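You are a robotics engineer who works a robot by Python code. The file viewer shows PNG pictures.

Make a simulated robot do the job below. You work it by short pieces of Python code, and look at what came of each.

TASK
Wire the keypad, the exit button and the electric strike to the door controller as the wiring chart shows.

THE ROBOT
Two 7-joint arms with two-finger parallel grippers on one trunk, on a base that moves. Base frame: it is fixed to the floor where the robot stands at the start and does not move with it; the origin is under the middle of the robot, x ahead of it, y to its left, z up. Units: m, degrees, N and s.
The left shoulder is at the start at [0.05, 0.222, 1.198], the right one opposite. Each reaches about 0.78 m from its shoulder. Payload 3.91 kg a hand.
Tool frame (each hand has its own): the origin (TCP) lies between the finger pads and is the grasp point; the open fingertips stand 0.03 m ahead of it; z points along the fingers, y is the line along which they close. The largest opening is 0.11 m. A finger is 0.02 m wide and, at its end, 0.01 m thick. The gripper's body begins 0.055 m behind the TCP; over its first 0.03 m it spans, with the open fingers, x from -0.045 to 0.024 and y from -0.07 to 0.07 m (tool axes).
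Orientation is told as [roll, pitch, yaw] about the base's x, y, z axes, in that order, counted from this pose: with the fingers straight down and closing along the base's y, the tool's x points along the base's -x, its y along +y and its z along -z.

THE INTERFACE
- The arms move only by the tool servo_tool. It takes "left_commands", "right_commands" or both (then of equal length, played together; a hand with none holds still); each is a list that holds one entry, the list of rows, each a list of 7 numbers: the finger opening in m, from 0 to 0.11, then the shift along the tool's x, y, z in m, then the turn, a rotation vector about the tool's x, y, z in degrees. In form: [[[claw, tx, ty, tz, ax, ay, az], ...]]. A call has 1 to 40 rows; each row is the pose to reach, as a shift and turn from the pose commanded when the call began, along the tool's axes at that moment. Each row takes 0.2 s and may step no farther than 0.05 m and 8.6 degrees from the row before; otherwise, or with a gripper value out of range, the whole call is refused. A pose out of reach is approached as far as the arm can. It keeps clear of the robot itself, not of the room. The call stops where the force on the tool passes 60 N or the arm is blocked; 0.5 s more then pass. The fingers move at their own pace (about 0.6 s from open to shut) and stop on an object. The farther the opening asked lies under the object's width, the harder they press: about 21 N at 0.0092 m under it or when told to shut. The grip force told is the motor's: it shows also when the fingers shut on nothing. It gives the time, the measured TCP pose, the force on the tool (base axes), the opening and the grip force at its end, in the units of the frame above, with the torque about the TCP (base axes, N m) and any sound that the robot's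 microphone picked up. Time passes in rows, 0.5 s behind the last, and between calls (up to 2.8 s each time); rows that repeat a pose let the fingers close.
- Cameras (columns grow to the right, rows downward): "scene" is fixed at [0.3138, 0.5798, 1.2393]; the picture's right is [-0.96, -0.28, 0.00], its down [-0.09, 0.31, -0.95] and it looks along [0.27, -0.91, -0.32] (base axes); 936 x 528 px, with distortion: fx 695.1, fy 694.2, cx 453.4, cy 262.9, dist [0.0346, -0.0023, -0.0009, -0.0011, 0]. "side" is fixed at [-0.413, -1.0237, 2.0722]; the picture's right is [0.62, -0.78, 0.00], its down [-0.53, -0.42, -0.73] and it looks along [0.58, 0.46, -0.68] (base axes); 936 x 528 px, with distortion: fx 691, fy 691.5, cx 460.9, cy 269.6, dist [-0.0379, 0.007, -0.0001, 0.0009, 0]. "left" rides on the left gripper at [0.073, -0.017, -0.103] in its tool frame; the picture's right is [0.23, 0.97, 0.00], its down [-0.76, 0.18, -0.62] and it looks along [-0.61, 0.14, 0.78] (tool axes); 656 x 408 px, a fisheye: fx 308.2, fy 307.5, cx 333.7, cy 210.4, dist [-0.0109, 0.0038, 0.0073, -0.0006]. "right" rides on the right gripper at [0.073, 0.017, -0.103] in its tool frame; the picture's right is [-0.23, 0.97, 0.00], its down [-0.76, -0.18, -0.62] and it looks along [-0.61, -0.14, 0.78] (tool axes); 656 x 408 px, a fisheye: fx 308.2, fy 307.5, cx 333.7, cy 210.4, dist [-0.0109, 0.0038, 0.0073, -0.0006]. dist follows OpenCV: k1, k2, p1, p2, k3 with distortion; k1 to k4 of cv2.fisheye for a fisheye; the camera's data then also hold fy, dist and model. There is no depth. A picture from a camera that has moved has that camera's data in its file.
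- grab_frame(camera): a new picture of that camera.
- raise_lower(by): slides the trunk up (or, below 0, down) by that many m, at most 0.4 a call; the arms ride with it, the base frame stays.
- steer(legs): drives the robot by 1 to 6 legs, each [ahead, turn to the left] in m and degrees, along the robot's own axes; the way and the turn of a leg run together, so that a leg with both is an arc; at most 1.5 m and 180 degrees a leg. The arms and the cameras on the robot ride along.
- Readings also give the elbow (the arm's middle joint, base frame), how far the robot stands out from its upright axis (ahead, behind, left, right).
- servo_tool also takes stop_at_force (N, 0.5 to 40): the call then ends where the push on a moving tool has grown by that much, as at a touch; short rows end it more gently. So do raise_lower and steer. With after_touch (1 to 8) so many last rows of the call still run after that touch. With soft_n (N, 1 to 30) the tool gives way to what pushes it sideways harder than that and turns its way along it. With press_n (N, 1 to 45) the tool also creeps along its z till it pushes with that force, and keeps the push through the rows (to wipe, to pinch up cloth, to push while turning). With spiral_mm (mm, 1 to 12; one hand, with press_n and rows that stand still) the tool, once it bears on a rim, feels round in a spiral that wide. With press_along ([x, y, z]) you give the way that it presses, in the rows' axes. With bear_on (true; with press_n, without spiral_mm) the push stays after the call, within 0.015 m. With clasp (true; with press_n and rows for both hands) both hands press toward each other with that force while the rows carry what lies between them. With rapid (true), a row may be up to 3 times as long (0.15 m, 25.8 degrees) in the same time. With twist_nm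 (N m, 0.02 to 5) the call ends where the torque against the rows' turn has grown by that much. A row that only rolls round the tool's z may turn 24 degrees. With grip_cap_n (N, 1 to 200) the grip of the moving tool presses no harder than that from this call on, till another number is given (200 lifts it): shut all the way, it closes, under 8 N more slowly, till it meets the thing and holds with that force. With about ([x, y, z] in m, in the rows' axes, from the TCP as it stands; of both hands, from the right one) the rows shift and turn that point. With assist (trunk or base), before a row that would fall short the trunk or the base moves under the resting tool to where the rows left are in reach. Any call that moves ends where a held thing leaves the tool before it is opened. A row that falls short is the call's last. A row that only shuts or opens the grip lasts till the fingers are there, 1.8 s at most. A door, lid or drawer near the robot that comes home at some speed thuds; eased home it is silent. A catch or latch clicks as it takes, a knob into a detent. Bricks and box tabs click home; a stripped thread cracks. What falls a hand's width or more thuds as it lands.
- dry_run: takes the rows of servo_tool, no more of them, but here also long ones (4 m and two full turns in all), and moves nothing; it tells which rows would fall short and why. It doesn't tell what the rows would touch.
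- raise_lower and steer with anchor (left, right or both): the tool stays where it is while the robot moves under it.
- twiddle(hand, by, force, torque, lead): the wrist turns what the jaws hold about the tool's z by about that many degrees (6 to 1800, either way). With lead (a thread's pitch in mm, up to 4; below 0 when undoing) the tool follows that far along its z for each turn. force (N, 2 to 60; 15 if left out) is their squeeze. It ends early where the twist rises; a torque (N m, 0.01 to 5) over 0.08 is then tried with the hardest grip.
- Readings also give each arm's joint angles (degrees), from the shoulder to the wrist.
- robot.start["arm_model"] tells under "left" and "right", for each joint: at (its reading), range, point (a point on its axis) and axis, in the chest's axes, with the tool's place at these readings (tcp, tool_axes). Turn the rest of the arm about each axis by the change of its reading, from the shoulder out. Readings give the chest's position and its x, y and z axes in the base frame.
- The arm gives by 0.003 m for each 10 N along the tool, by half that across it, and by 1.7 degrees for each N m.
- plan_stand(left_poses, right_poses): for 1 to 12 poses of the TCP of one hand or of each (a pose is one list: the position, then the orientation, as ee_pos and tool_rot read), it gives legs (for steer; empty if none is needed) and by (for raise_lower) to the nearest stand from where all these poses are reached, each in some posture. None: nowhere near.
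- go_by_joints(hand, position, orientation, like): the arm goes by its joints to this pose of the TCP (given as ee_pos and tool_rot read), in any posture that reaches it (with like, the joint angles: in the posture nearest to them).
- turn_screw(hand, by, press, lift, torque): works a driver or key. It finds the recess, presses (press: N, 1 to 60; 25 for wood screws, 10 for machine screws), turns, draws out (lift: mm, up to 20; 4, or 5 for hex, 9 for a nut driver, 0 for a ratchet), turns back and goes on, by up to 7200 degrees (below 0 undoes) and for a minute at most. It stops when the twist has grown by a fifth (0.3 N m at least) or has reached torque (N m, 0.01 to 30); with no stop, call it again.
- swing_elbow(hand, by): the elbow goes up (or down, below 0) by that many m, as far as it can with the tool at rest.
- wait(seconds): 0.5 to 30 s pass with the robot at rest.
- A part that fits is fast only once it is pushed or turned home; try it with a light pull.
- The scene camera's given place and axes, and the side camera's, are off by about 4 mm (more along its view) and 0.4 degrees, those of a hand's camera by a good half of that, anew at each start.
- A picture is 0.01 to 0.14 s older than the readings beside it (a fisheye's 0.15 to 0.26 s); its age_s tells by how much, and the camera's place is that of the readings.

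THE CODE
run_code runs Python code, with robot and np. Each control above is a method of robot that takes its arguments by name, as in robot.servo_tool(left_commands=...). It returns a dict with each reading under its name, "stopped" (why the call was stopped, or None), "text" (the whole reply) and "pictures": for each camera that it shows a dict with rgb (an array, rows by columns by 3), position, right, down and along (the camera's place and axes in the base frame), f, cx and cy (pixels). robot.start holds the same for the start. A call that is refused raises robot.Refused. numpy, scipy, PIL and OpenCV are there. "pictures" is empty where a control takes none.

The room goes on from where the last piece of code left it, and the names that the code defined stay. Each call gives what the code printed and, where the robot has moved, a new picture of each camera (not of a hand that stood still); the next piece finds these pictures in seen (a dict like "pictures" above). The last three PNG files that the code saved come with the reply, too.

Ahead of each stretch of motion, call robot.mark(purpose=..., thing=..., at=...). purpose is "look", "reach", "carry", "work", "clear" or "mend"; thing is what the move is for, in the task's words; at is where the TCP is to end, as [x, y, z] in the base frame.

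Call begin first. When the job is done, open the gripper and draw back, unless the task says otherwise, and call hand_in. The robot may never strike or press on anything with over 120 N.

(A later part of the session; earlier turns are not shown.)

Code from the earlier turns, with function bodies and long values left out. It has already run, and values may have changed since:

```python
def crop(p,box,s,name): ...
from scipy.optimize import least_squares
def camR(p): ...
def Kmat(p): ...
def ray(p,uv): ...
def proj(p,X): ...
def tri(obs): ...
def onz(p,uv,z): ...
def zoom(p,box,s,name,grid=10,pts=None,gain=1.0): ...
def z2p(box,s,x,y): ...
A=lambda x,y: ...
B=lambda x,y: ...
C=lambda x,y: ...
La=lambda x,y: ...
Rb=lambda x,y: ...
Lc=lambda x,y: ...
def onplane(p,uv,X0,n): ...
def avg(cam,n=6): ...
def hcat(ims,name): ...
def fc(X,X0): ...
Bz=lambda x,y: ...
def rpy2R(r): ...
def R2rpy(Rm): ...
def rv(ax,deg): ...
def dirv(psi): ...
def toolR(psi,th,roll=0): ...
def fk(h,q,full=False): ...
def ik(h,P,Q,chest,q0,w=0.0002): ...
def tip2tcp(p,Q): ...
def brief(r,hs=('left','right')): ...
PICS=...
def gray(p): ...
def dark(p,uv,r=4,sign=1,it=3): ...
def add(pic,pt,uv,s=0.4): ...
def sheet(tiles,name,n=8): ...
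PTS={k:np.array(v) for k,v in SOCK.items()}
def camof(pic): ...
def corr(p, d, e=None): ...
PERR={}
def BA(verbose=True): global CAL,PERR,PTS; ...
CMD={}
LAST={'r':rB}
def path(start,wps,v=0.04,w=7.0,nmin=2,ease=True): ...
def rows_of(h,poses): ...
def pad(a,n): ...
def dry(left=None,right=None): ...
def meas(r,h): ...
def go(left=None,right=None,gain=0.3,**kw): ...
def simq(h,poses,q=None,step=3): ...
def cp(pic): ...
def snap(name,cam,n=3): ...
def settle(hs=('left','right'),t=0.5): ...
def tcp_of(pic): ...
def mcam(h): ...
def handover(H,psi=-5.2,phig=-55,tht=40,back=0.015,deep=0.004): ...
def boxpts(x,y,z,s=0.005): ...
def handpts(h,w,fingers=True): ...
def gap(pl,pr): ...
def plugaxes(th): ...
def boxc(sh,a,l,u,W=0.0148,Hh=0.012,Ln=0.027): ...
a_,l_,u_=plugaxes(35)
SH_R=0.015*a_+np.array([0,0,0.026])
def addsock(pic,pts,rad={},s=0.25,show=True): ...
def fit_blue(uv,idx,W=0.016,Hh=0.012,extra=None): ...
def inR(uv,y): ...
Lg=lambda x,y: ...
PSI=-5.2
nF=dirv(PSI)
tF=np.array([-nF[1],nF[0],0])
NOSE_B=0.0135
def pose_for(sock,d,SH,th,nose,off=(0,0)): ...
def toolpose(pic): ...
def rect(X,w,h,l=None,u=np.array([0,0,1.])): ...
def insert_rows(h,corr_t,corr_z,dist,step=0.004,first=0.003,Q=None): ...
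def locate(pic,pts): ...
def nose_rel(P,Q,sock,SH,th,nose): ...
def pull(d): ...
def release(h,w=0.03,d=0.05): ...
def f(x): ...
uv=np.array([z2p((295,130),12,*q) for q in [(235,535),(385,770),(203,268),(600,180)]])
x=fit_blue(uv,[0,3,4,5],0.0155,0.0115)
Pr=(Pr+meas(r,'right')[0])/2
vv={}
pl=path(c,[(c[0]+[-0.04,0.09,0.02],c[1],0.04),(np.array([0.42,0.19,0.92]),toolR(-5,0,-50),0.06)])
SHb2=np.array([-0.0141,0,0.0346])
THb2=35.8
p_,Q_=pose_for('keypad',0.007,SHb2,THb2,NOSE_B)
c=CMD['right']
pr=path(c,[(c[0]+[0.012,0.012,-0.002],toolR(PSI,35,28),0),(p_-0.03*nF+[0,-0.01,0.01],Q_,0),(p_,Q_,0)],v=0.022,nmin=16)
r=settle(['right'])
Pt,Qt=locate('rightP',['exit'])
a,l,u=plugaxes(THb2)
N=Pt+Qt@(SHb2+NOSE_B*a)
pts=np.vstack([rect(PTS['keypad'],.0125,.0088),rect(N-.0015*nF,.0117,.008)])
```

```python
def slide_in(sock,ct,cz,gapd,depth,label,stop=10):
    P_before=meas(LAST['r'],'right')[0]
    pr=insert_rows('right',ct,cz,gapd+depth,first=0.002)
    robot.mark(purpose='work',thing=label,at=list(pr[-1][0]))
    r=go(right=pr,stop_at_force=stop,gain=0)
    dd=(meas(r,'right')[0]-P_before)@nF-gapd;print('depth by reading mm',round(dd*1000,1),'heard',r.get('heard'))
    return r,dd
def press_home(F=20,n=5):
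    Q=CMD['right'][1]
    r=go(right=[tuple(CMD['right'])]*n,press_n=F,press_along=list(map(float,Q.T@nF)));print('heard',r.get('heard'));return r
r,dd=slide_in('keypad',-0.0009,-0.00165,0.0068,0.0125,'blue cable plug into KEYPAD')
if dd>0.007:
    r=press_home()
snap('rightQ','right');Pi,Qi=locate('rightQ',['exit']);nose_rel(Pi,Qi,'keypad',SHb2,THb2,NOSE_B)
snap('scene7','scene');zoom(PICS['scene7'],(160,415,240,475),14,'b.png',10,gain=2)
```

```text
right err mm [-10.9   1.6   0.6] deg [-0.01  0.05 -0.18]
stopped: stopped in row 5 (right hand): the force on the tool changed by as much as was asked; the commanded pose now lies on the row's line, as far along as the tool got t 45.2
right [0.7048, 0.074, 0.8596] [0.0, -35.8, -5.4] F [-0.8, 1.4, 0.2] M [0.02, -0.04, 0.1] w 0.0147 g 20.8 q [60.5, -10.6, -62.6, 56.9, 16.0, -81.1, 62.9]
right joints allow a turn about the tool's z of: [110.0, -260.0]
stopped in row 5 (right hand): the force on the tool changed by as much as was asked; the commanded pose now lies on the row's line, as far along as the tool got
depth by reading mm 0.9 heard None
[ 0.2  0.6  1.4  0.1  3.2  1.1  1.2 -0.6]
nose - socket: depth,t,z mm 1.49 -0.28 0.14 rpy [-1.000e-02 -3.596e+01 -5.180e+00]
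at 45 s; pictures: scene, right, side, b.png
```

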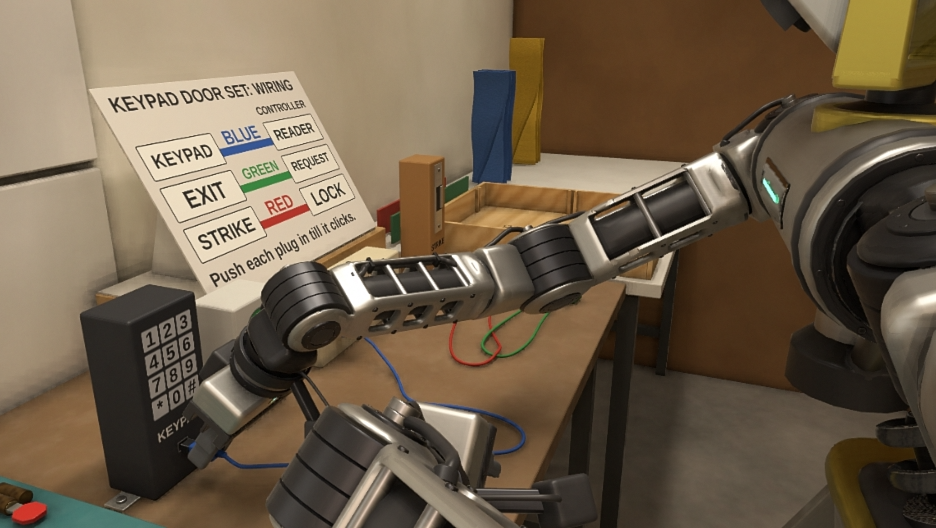

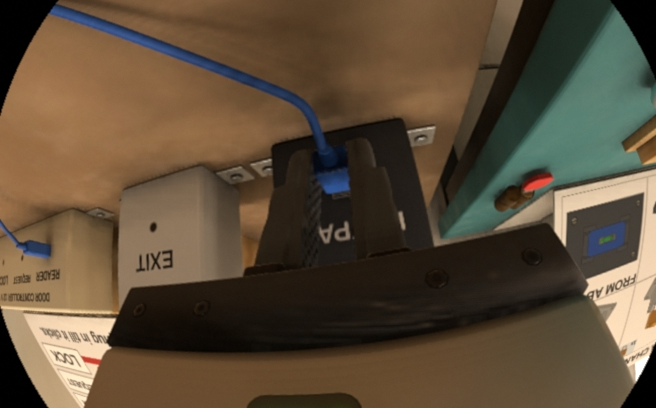

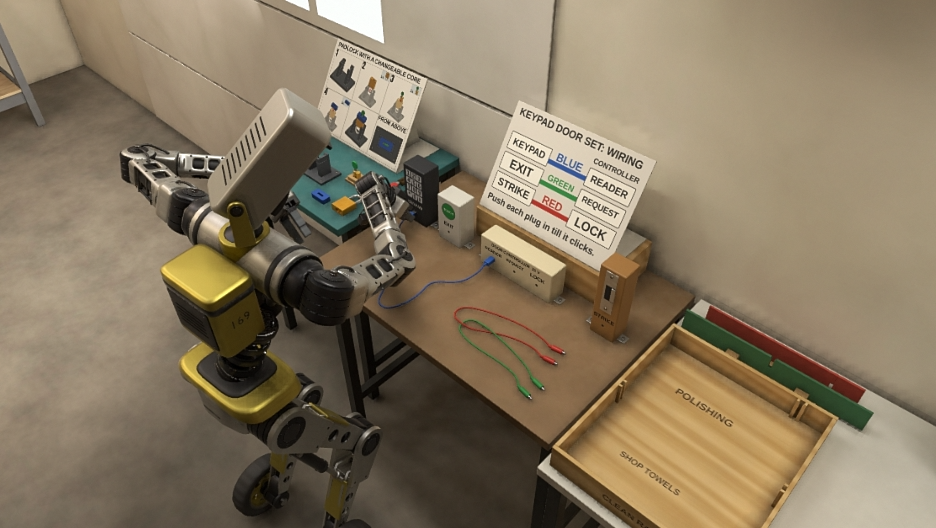

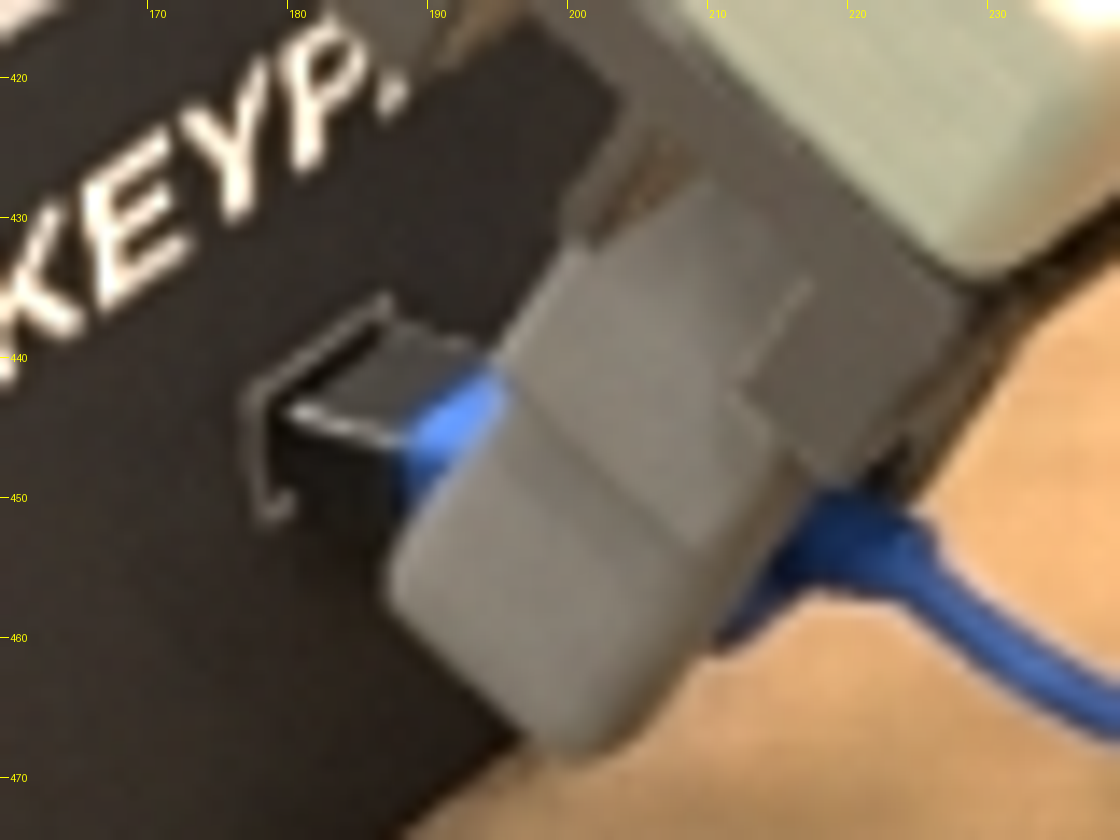

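```python
r=settle(['right'],1.0)
snap('rightQ','right',6);Pi,Qi=locate('rightQ',['exit']);nose_rel(Pi,Qi,'keypad',SHb2,THb2,NOSE_B)
snap('scene7','scene',6)
a,l,u=plugaxes(THb2);N=Pi+Qi@(SHb2+NOSE_B*a)
pts=np.vstack([rect(PTS['keypad'],.012,.0084),rect(N-NOSE_B*nF,.0117,.008)])
ims=[zoom(PICS[k],(320,175,360,210),20,None,10,gain=2.5) for k in ('rightP','rightQ')];hcat(ims,'a.png')
ims=[zoom(PICS['scene7'],(172,430,202,458),26,None,10,gain=3,pts=q) for q in (None,proj(cp('scene7'),pts))];hcat(ims,'b.png')
ims=[zoom(PICS[k],(300,135,360,205),12,None,10,gain=2.0) for k in ('rightP','rightQ')];hcat(ims,'c.png')
```

```text
stopped: None t 46.3
right [0.7047, 0.074, 0.8599] [0.0, -35.7, -5.4] F [-1.1, 1.4, -0.3] M [0.02, 0.05, 0.06] w 0.0147 g 20.8 q [60.6, -10.7, -62.6, 56.9, 16.0, -81.2, 62.8]
[-0.1  0.1 -0.3 -0.5  0.6  0.3  0.1  0.3]
nose - socket: depth,t,z mm 0.7 -0.01 -0.16 rpy [-3.000e-02 -3.588e+01 -5.300e+00]
at 46 s; pictures: scene, side, a.png, b.png, c.png
```

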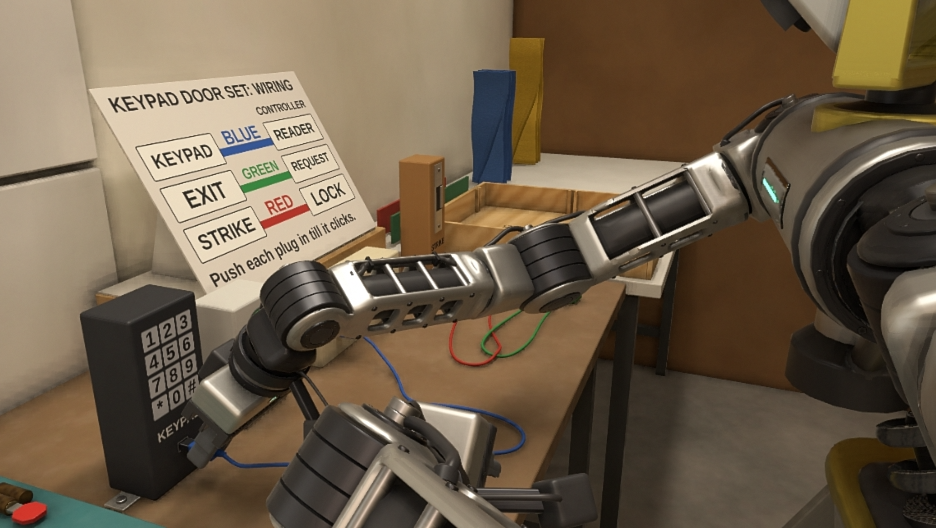

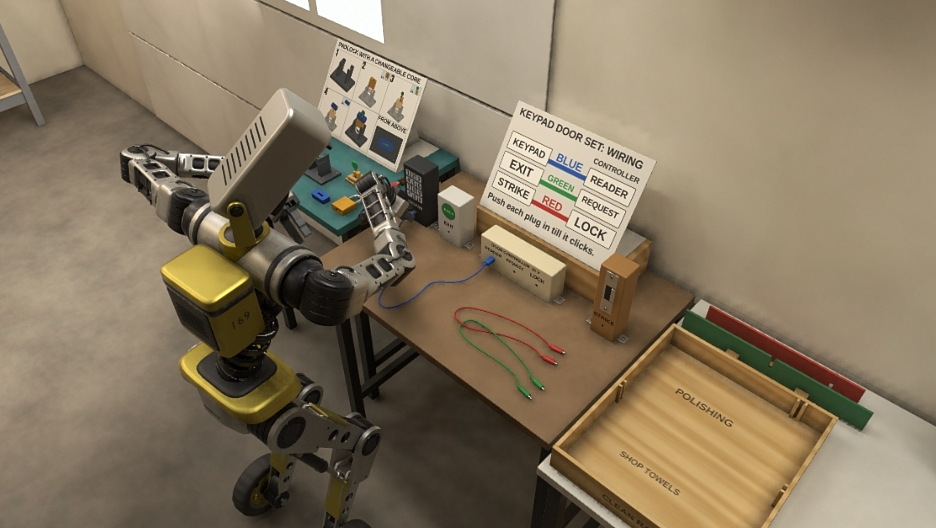

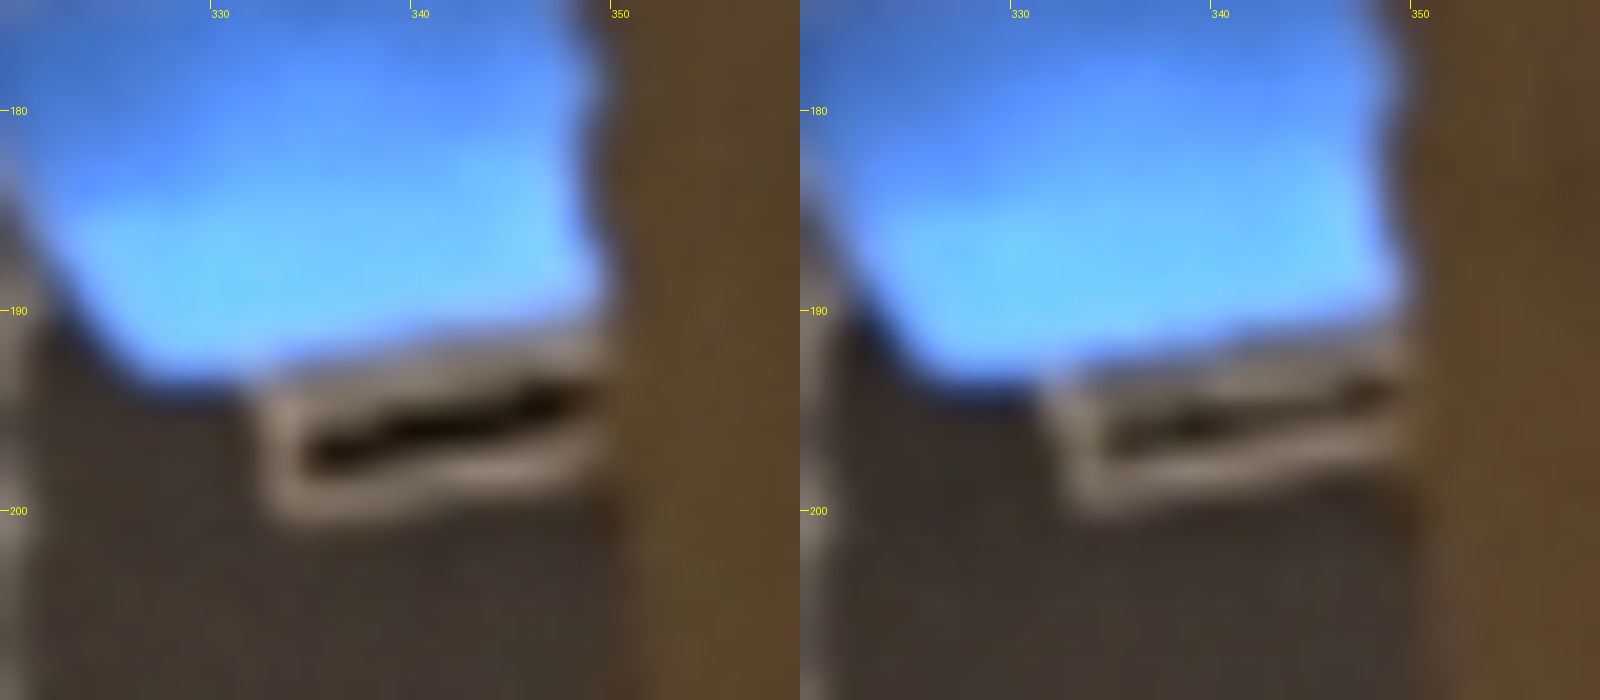

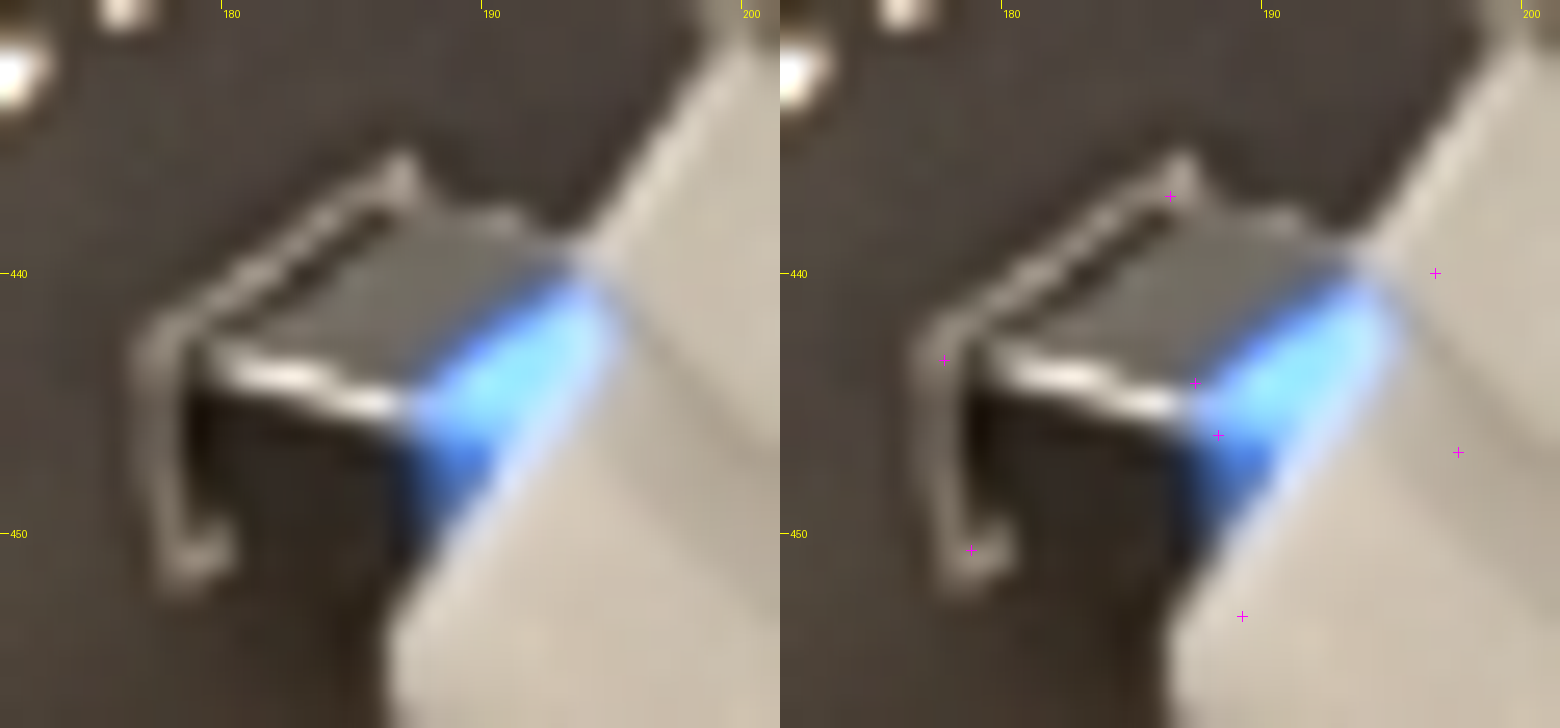

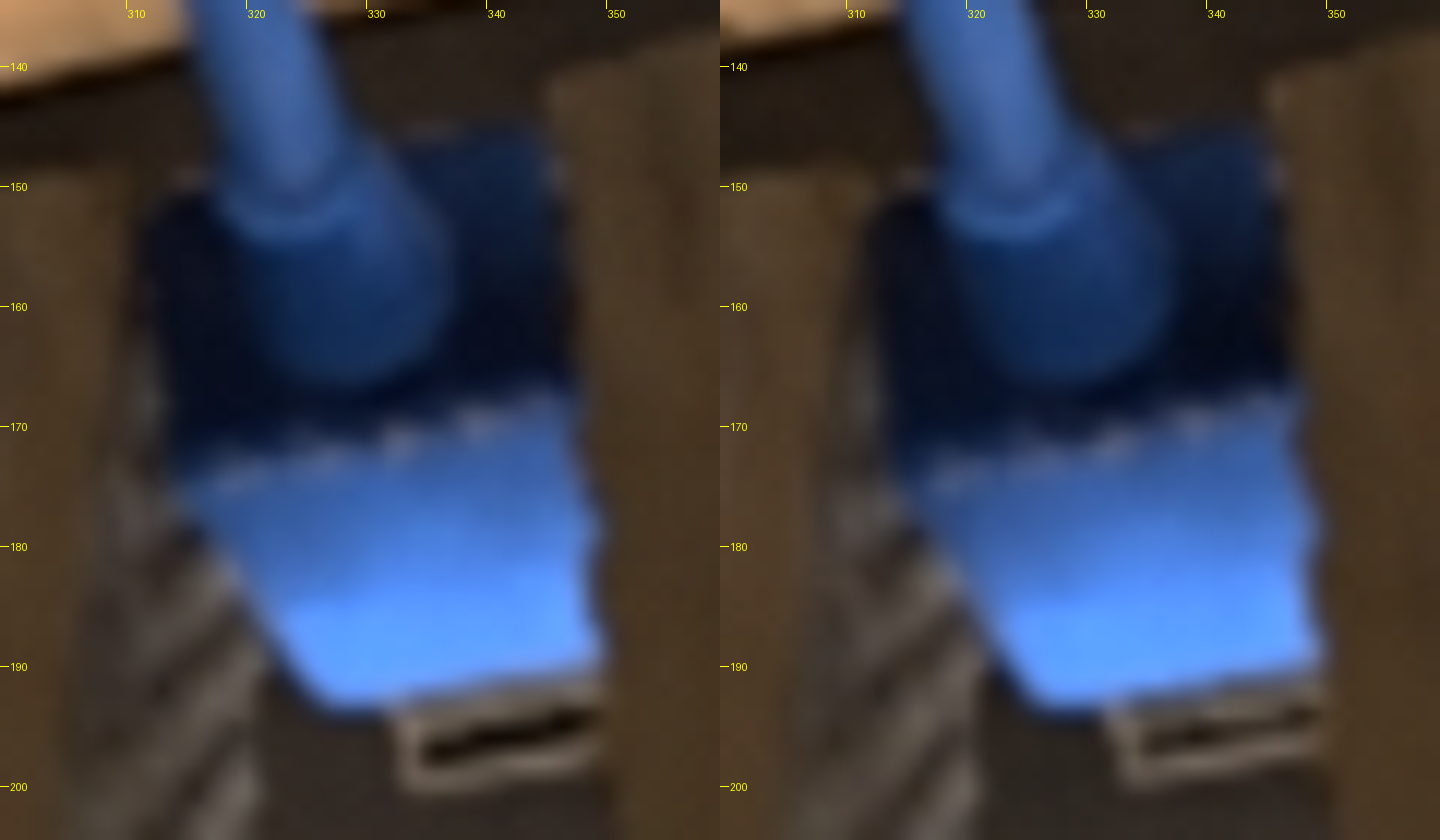

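```python
CMD['right']=[Pi,Qi,0.0]
P_before=meas(LAST['r'],'right')[0]
c=0.0008*tF+np.array([0,0,0.0001])
pr=[(Pi+c+d*nF,Qi,0.0) for d in (-0.0003,0.001,0.003,0.006,0.009,0.012)]
robot.mark(purpose='work',thing='blue cable plug into KEYPAD',at=list(pr[-1][0]))
r=go(right=pr,stop_at_force=10,gain=0)
dd=(meas(r,'right')[0]-P_before)@nF+0.0007;print(dd)
if dd>0.007: r=press_home()
else: r=settle(['right'])
snap('rightQ','right');Pi,Qi=locate('rightQ',['exit']);nose_rel(Pi,Qi,'keypad',SHb2,THb2,NOSE_B)
snap('scene7','scene');zoom(PICS['scene7'],(160,415,240,475),14,'b.png',10,gain=2)
```

```text
right err mm [-4.3 -0.5  0. ] deg [ 0.07  0.58 -0.09]
stopped: None t 47.8
right [0.7118, 0.0736, 0.8605] [0.0, -35.3, -5.4] F [-10.4, -0.3, -0.6] M [0.01, 0.2, -0.03] w 0.0147 g 21.1 q [61.7, -11.9, -61.9, 53.1, 16.7, -79.6, 61.5]
right joints allow a turn about the tool's z of: [110.0, -250.0]
0.007807032262252497
right err mm [ 0.3  0.4 -0.8] deg [ 0.03  0.98 -0.15]
stopped: None t 48.9
right [0.7164, 0.0745, 0.8597] [-0.1, -34.9, -5.4] F [-19.8, -1.9, 2.2] M [-0.04, 0.23, -0.08] w 0.0147 g 21.4 q [62.5, -12.8, -61.4, 50.4, 17.1, -78.4, 60.6]
right joints allow a turn about the tool's z of: [110.0, -250.0]
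heard: snap
heard snap
[-0.1  0.1 -0.1 -0.4  0.8  0.3  0.2  0.1]
nose - socket: depth,t,z mm 13.17 0.94 0.19 rpy [ -0.2  -35.04  -5.34]
at 49 s; pictures: scene, right, side, b.png
```

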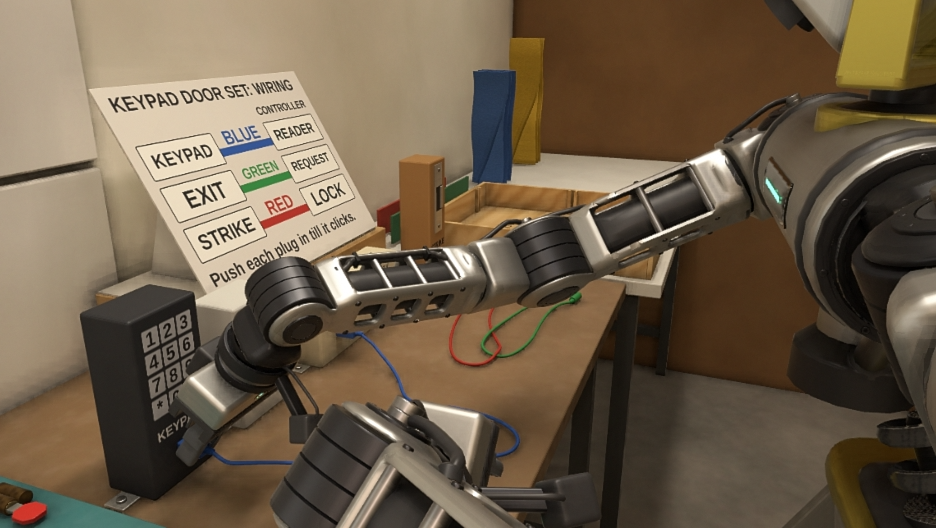

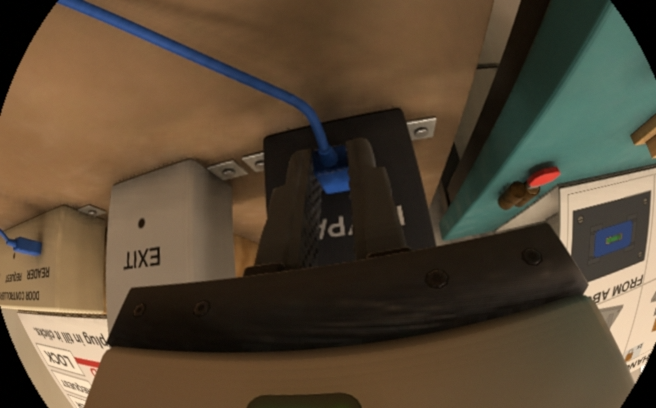

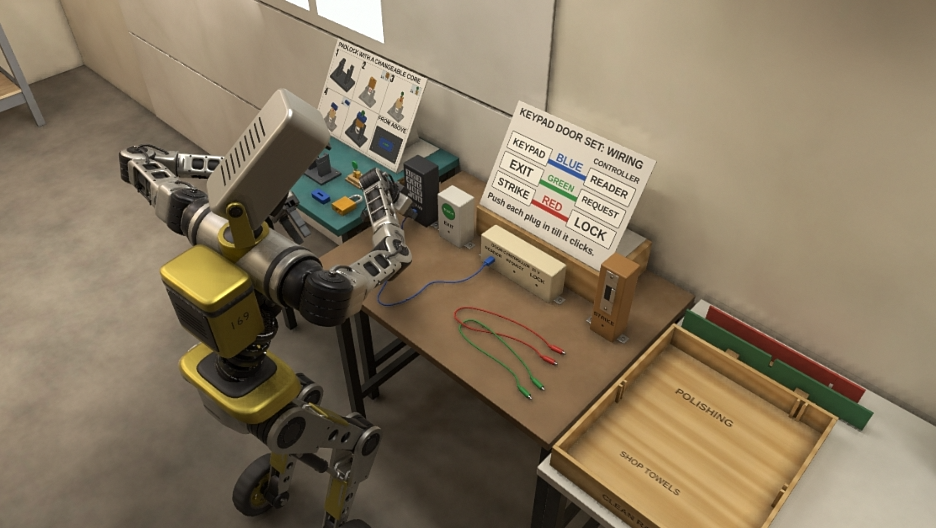

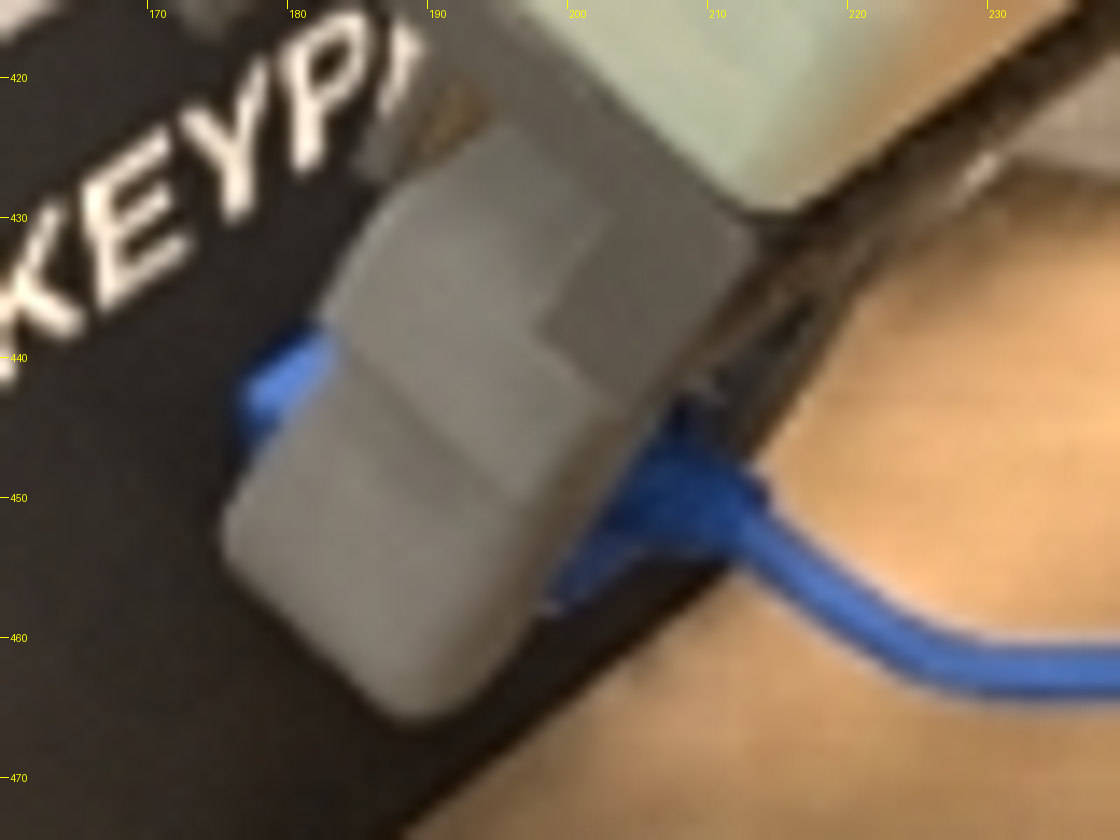

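```python
CMD['right']=[Pi+0.0072*nF,Qi,0.0]
r=pull(0.009)
snap('rightR','right');Pj,Qj=locate('rightR',['exit']);d=nose_rel(Pj,Qj,'keypad',SHb2,THb2,NOSE_B)
Fax=np.array(r['right_contact_force'])@nF
```

```text
right err mm [ 1.  -0.3 -2.2] deg [ 0.25 -0.78  0.17]
stopped: None t 49.8
right [0.7161, 0.0742, 0.8592] [0.2, -35.8, -5.4] F [1.9, 2.9, 0.2] M [0.03, 0.02, 0.11] w 0.0147 g 20.7 q [61.7, -11.9, -61.7, 52.8, 16.2, -78.8, 61.3]
right joints allow a turn about the tool's z of: [110.0, -250.0]
axial force 1.6
[ 0.   0.3  0.5 -0.3  1.9  0.7  0.6 -0.1]
nose - socket: depth,t,z mm 13.13 0.83 0.26 rpy [  0.06 -35.83  -5.21]
at 50 s; pictures: scene, side
```

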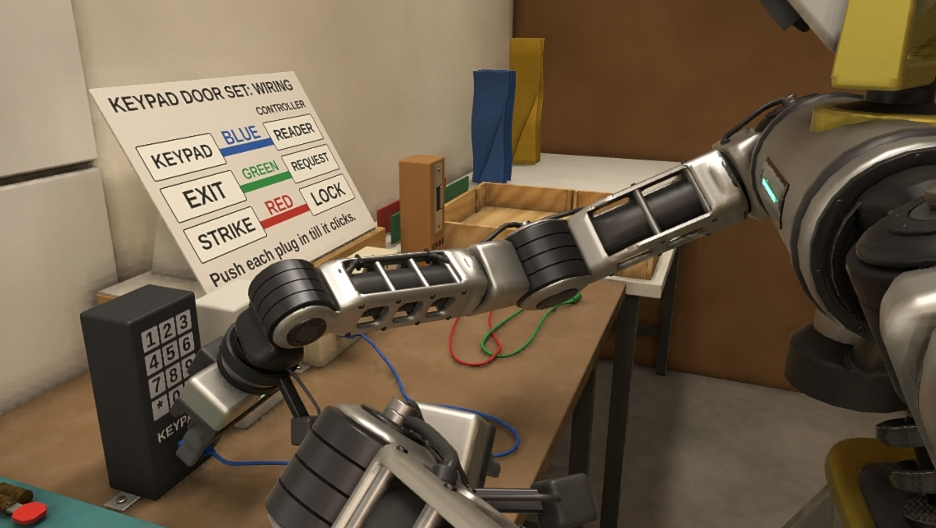

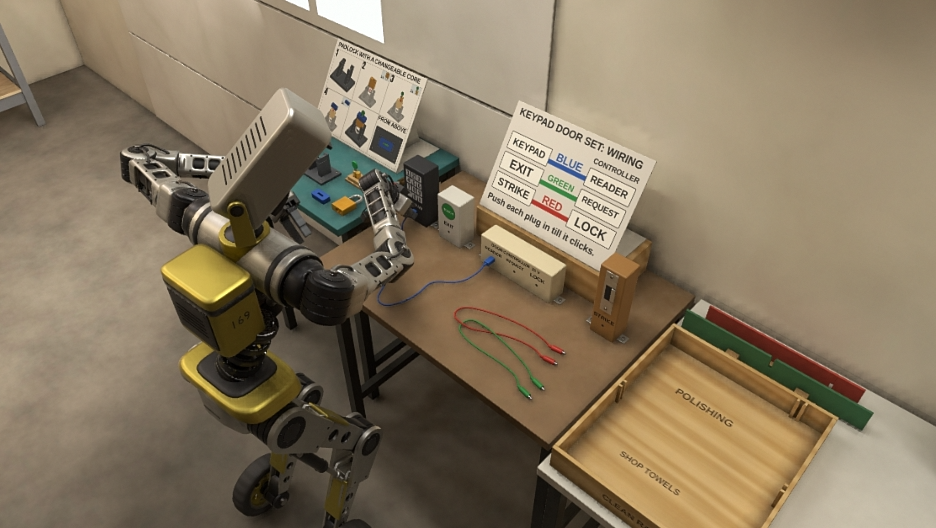

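```python
CMD['right']=[Pj-0.0006*nF-0.0008*tF,toolR(-5.3,35.8),0.0]
TH=28.0;RB=0.006;ZT=0.80
def barrel_grasp(shoulder,psi,clear=0.0,th=TH,back=0.0217):
    """TCP pose whose lower fingertip corner is `clear` over the table and `back` behind the plug's shoulder"""
    Q=toolR(psi,th);corner=np.array([shoulder[0],shoulder[1],ZT+clear])-back*dirv(psi)
    return corner-Q@np.array([0.01,0,0.03]),Q
psi=-103.9;sh=PTS['g2']+0.015*dirv(psi)
pg_,Qg_=barrel_grasp(sh,psi,0.035)
pr=release('right',0.032,0.04)
robot.mark(purpose='clear',thing='blue cable plug',at=list(pr[-1][0]))
r=go(right=pr,gain=0.5)
c=CMD['right']
pr=path(c,[(np.array([0.61,-0.06,0.935]),toolR(-20,33),0.03),(np.array([0.50,-0.42,0.925]),toolR(-85,29),0.028),(pg_,Qg_,0.028)])
simq('right',pr,step=4);print(gap([tuple(CMD['left'])],pr))
d=dry(right=pr)
snap('scene8','scene');zoom(PICS['scene8'],(160,415,240,475),14,'b.png',10,gain=2)
```

```text
right err mm [-0.2 -1.6 -2.7] deg [ 0.16 -0.02  0.02]
stopped: None t 51.5
right [0.6924, 0.0738, 0.8906] [0.2, -35.8, -5.4] F [-0.2, -0.2, -0.1] M [-0.01, -0.01, -0.01] w 0.0322 g 0.1 q [61.4, -9.6, -60.9, 63.7, 16.3, -87.5, 62.6]
right joints allow a turn about the tool's z of: [100.0, -260.0]
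0 [ 63.  -6. -65.  69.  21. -91.  67.] 0.0 0.0 elb [ 0.44 -0.17  1.  ] wr [0.57 0.07 1.05]
4 [ 83.  21. -87. 103.  51. -99. 100.] 0.0 0.0 elb [ 0.45 -0.31  1.09] wr [ 0.51 -0.03  1.09]
8 [ 102.   41. -108.  119.   67.  -94.  126.] 0.0 0.0 elb [ 0.4  -0.4   1.16] wr [ 0.49 -0.14  1.1 ]
12 [ 106.   66. -114.  121.   67.  -97.  129.] 0.0 0.0 elb [ 0.31 -0.49  1.15] wr [ 0.49 -0.27  1.09]
16 [  96.   82. -109.  108.   64.  -94.  126.] 0.0 0.0 elb [ 0.23 -0.52  1.12] wr [ 0.49 -0.41  1.06]
18 [  89.   84. -105.  102.   63.  -90.  126.] 0.0 0.0 elb [ 0.22 -0.52  1.11] wr [ 0.49 -0.45  1.03]
[ 89.  93. 100. 113. 130. 147. 167. 191. 217. 246. 279. 313. 349. 386.
 418. 450. 483. 507. 518.]
19 rows: every row is in reach
at 52 s; pictures: scene, right, side, b.png
```

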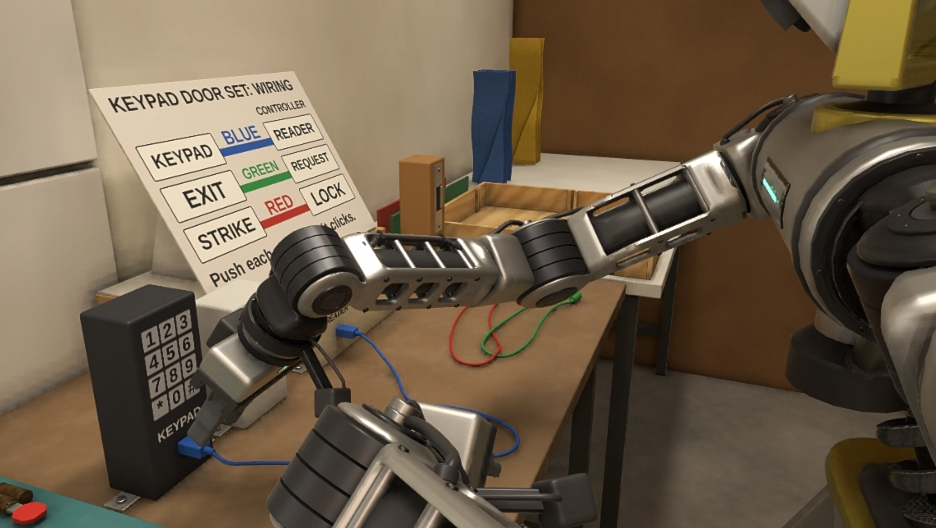

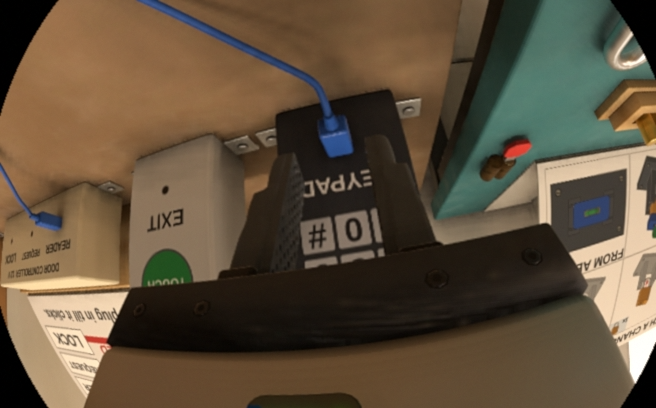

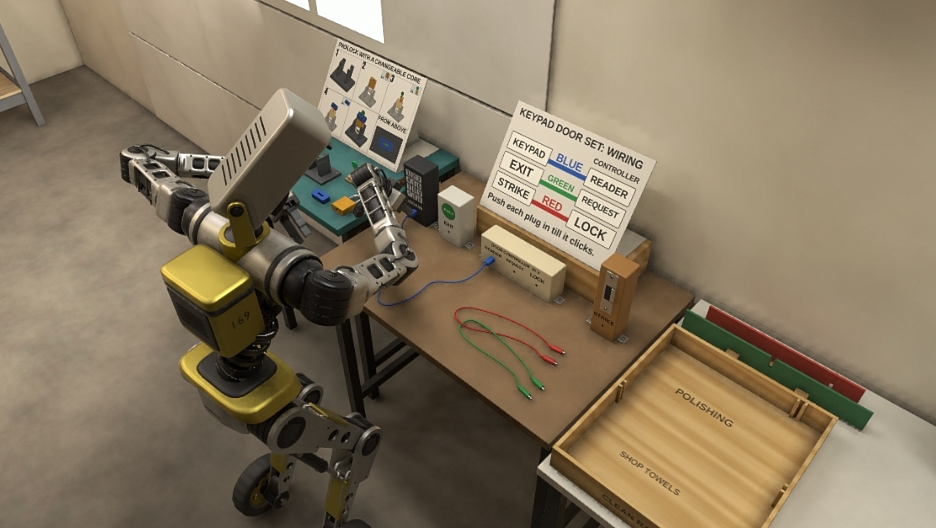

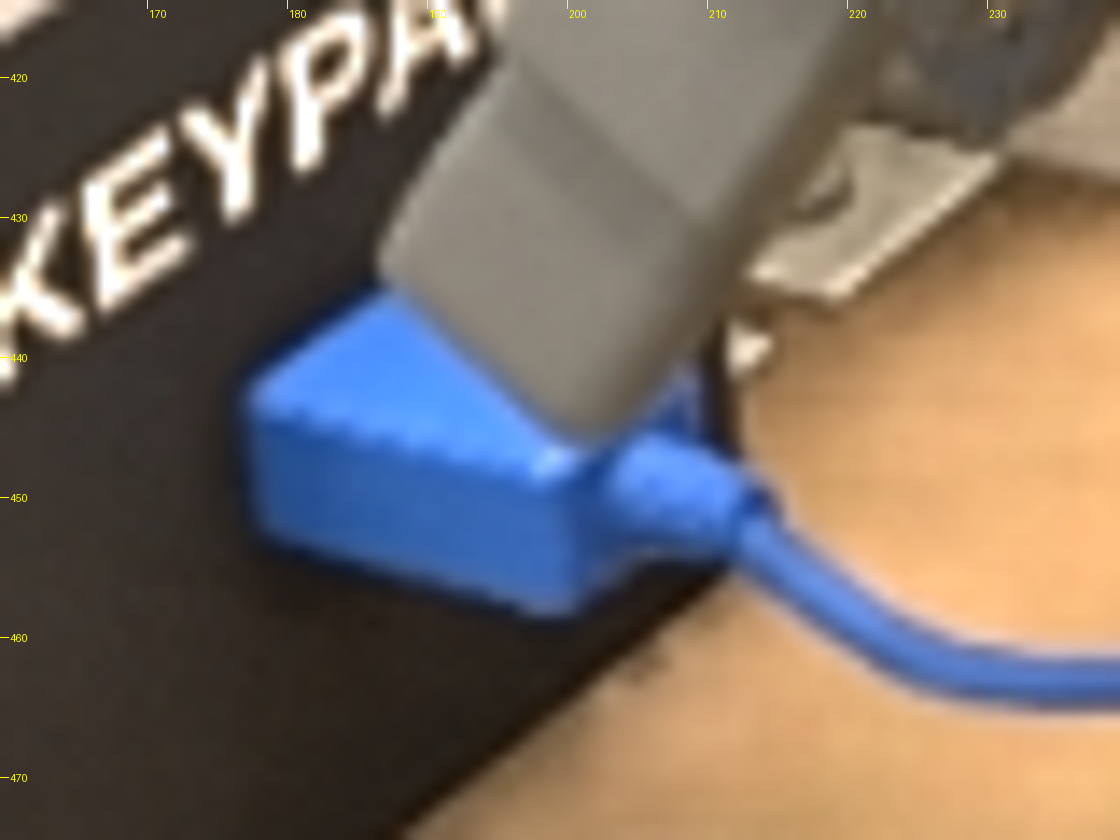

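```python
robot.mark(purpose='reach',thing='green cable plug',at=list(barrel_grasp(sh,psi,0)[0]))
r=go(right=pr,gain=0.4);r=settle(['right'])
p=snap('rightS','right');snap('scene9','scene')
zoom(p,(230,70,400,190),8,'a.png',10,gain=1.4,pts=proj(cp('rightS'),[PTS['g1'],PTS['g2']]))
```

```text
right err mm [-0.9  0.9 -1.3] deg [-0.24 -0.12 -0.01]
stopped: None t 55.7
right [0.469, -0.5309, 0.8649] [0.2, -28.2, -104.0] F [-0.3, 0.2, 0.6] M [0.02, 0.01, -0.02] w 0.0295 g 0.0 q [68.2, 83.6, -83.5, 101.7, 61.0, -91.5, 125.4]
right joints allow a turn about the tool's z of: [40.0, -290.0]
stopped: None t 56.2
right [0.4693, -0.5305, 0.8654] [0.2, -28.2, -104.0] F [-0.5, -0.6, 0.6] M [0.04, 0.02, 0.0] w 0.0295 g 0.0 q [68.2, 83.6, -83.4, 101.8, 60.9, -91.6, 125.5]
at 56 s; pictures: scene, right, side, a.png
```

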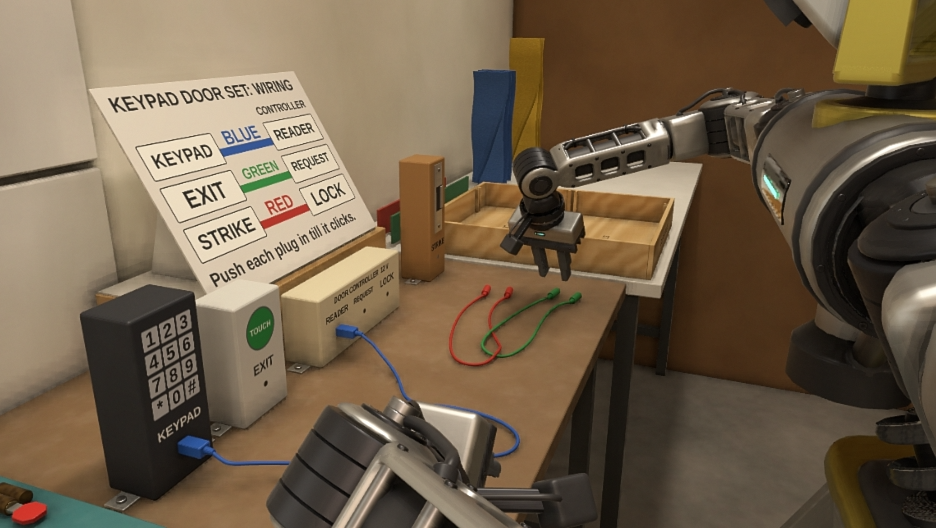

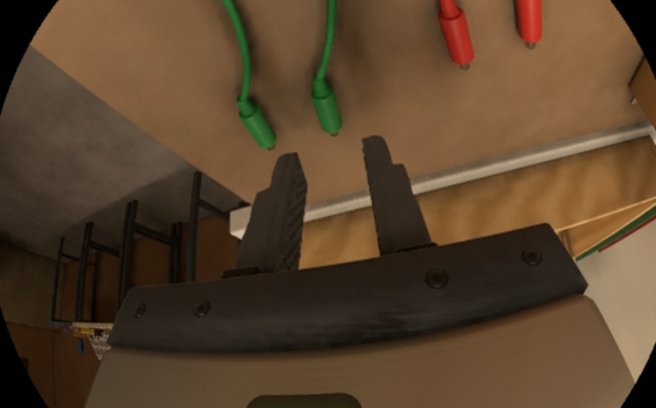

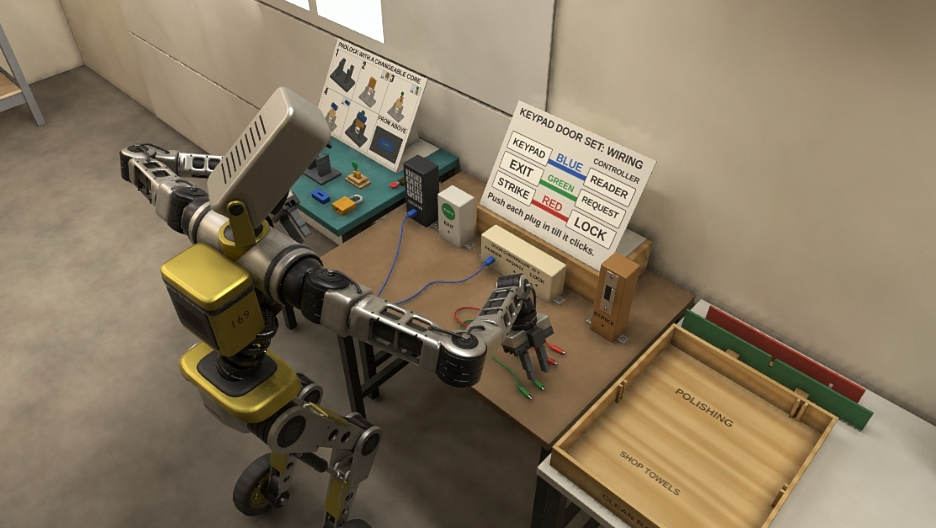

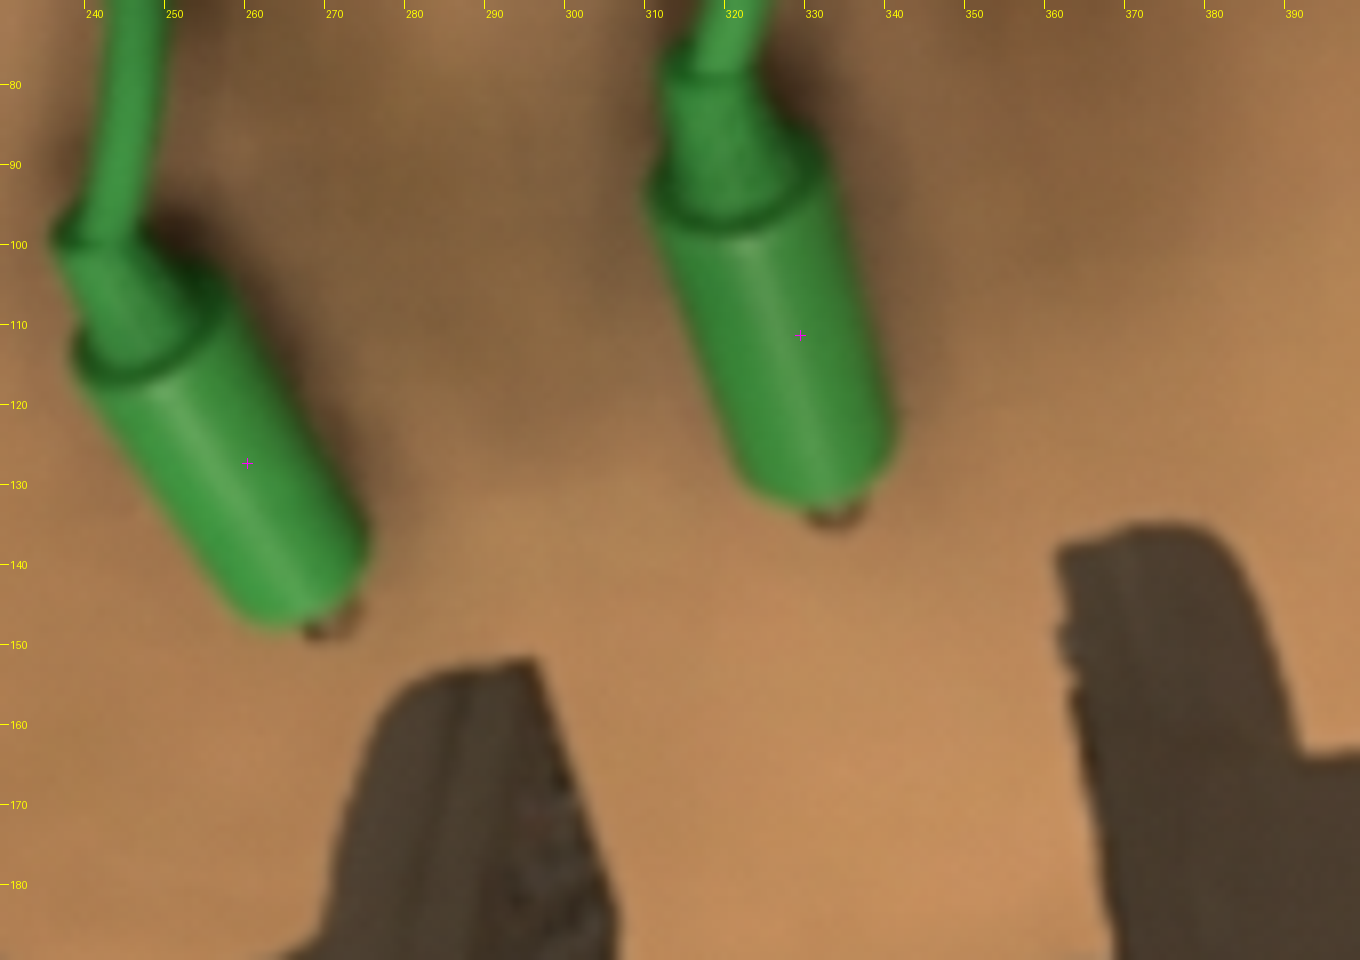

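```python
from scipy.ndimage import map_coordinates
def chroma(p,col):
    a=np.asarray(p['rgb'],float)+3
    return (a[...,1]-a[...,0])/a.sum(2) if col=='g' else (a[...,0]-a[...,1])/a.sum(2)
def cyl_pts(q,sh,a,rad,Ln,smin=0.15,smax=0.85,ends=True):
    """outline samples: 3D point and a 3D point a little farther out"""
    C_=sh-Ln/2*a;w=q['position']-C_;wa=w@a;w=w-wa*a;d=np.linalg.norm(w);w/=d;v=np.cross(a,w);k=rad/d;out=[]
    for s in np.linspace(smin,smax,6):
        for sg in(-1,1):
            n=k*w+sg*np.sqrt(1-k*k)*v;X=sh-s*Ln*a+rad*n;out.append((X,X+.001*n))
    if ends:
        if wa<Ln/2:   # front face hidden: its near arc is outline
            for t in(-45,-25,0,25,45):
                n=np.cos(np.radians(t))*w+np.sin(np.radians(t))*v;X=sh+(rad-.0003)*n;out.append((X,X+.001*(a+0.8*np.sin(np.radians(t))*v)))
    return np.array(out)
def find_edges(q,img,P,R_=3.0):
    u=proj(q,P[:,0]);n=proj(q,P[:,1])-u;n/=np.linalg.norm(n,axis=1,keepdims=True);ts=np.arange(-R_,R_+.01,.1);res=[]
    for ui,ni in zip(u,n):
        pr_=map_coordinates(img,[ui[1]+ts*ni[1],ui[0]+ts*ni[0]],order=3,mode='nearest');g=-np.gradient(pr_);g=np.maximum(g-0.5*g.max(),0)
        res.append(ui+ni*(g@ts)/max(g.sum(),1e-9))
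    return np.array(res),n
def fit_cyl(cams,col,x0,sig,it=4,R_=3.0):
    """x: shoulder xyz, yaw, pitch, radius, length"""
    x=np.array(x0,float);x0=x.copy();imgs=[chroma(q,col) for q in cams]
    ax=lambda x:np.cos(np.radians(x[4]))*dirv(x[3])+[0,0,np.sin(np.radians(x[4]))]
    for i in range(it):
        E=[find_edges(q,im,cyl_pts(q,x[:3],ax(x),x[5],x[6]),R_ if i<it-1 else 2.2) for q,im in zip(cams,imgs)]
        def f(y):
            o=[]
            for q,(e,n) in zip(cams,E):
                P=cyl_pts(q,y[:3],ax(y),y[5],y[6])[:len(e)];o.append(((proj(q,P[:,0])-e[:len(P)])*n[:len(P)]).sum(1)/0.4)
            return np.r_[np.concatenate(o),(y-x0)/sig]
        s=least_squares(f,x,x_scale=sig,loss='soft_l1');x=s.x
    return x,E,np.sqrt(np.mean(s.fun[:-7]**2))*0.4
def fuse(pic,r,wc=0.2):
    """set the picture's pose to the mean of picture, reading and command"""
    h=camof(pic);P_,Q_=tcp_of(pic);e=(0.5-wc/2)*(meas(r,h)[0]-P_)+wc*(CMD[h][0]-P_);PERR[pic]=np.r_[e,0,0,0];return P_+e,Q_
fuse('rightS',r)
BAR={}
for k,ps in dict(g1=-103.3,g2=-103.9,r1=-86,r2=-86).items():
    x0=np.r_[PTS[k]+0.015*dirv(ps)+[-.001,0,-.002],ps,0,0.006,0.03]
    x,E,rms=fit_cyl([cp('rightS'),cp('rightB')] ,k[0],x0,np.array([.003,.003,.003,3,.3,.001,.0001]));BAR[k]=x;print(k,x.round(4),round(rms,2))
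    if k=='g2': zoom(PICS['rightS'],(295,65,355,145),12,'a.png',10,gain=1.4,pts=E[0][0])
x=BAR['g2'];a=dirv(x[3]);q=cp('rightS')
print('rear top',onz(q,z2p((230,70),8,735,233),x[2]+x[5]),(x[:3]-onz(q,z2p((230,70),8,735,233),x[2]+x[5]))@a)
qb=cp('rightB')
for nm,xy in [('tip',(112,407)),('front',(166,405)),('rear',(366,398))]: print(nm,((onz(qb,z2p((240,45),8,*xy),x[2])-x[:3])@a).round(4))
```

```text
g1 [ 4.256000e-01 -5.461000e-01  8.077000e-01 -1.052986e+02 -2.396000e-01
  5.600000e-03  3.000000e-02] 0.41
g2 [ 4.6330e-01 -5.5590e-01  8.0770e-01 -1.0504e+02 -2.2340e-01  5.6000e-03
  3.0000e-02] 0.44
r1 [ 5.42500e-01 -5.38500e-01  8.07100e-01 -8.63094e+01 -1.12200e-01
  5.90000e-03  3.00000e-02] 0.61
r2 [ 5.82300e-01 -5.37300e-01  8.05500e-01 -8.63479e+01  1.66000e-02
  6.10000e-03  3.00000e-02] 0.7
rear top [ 0.470421   -0.52769139  0.81326186] 0.029062195071226978
tip 0.0099
front 0.0019
rear -0.0272
at 56 s; pictures: a.png
```

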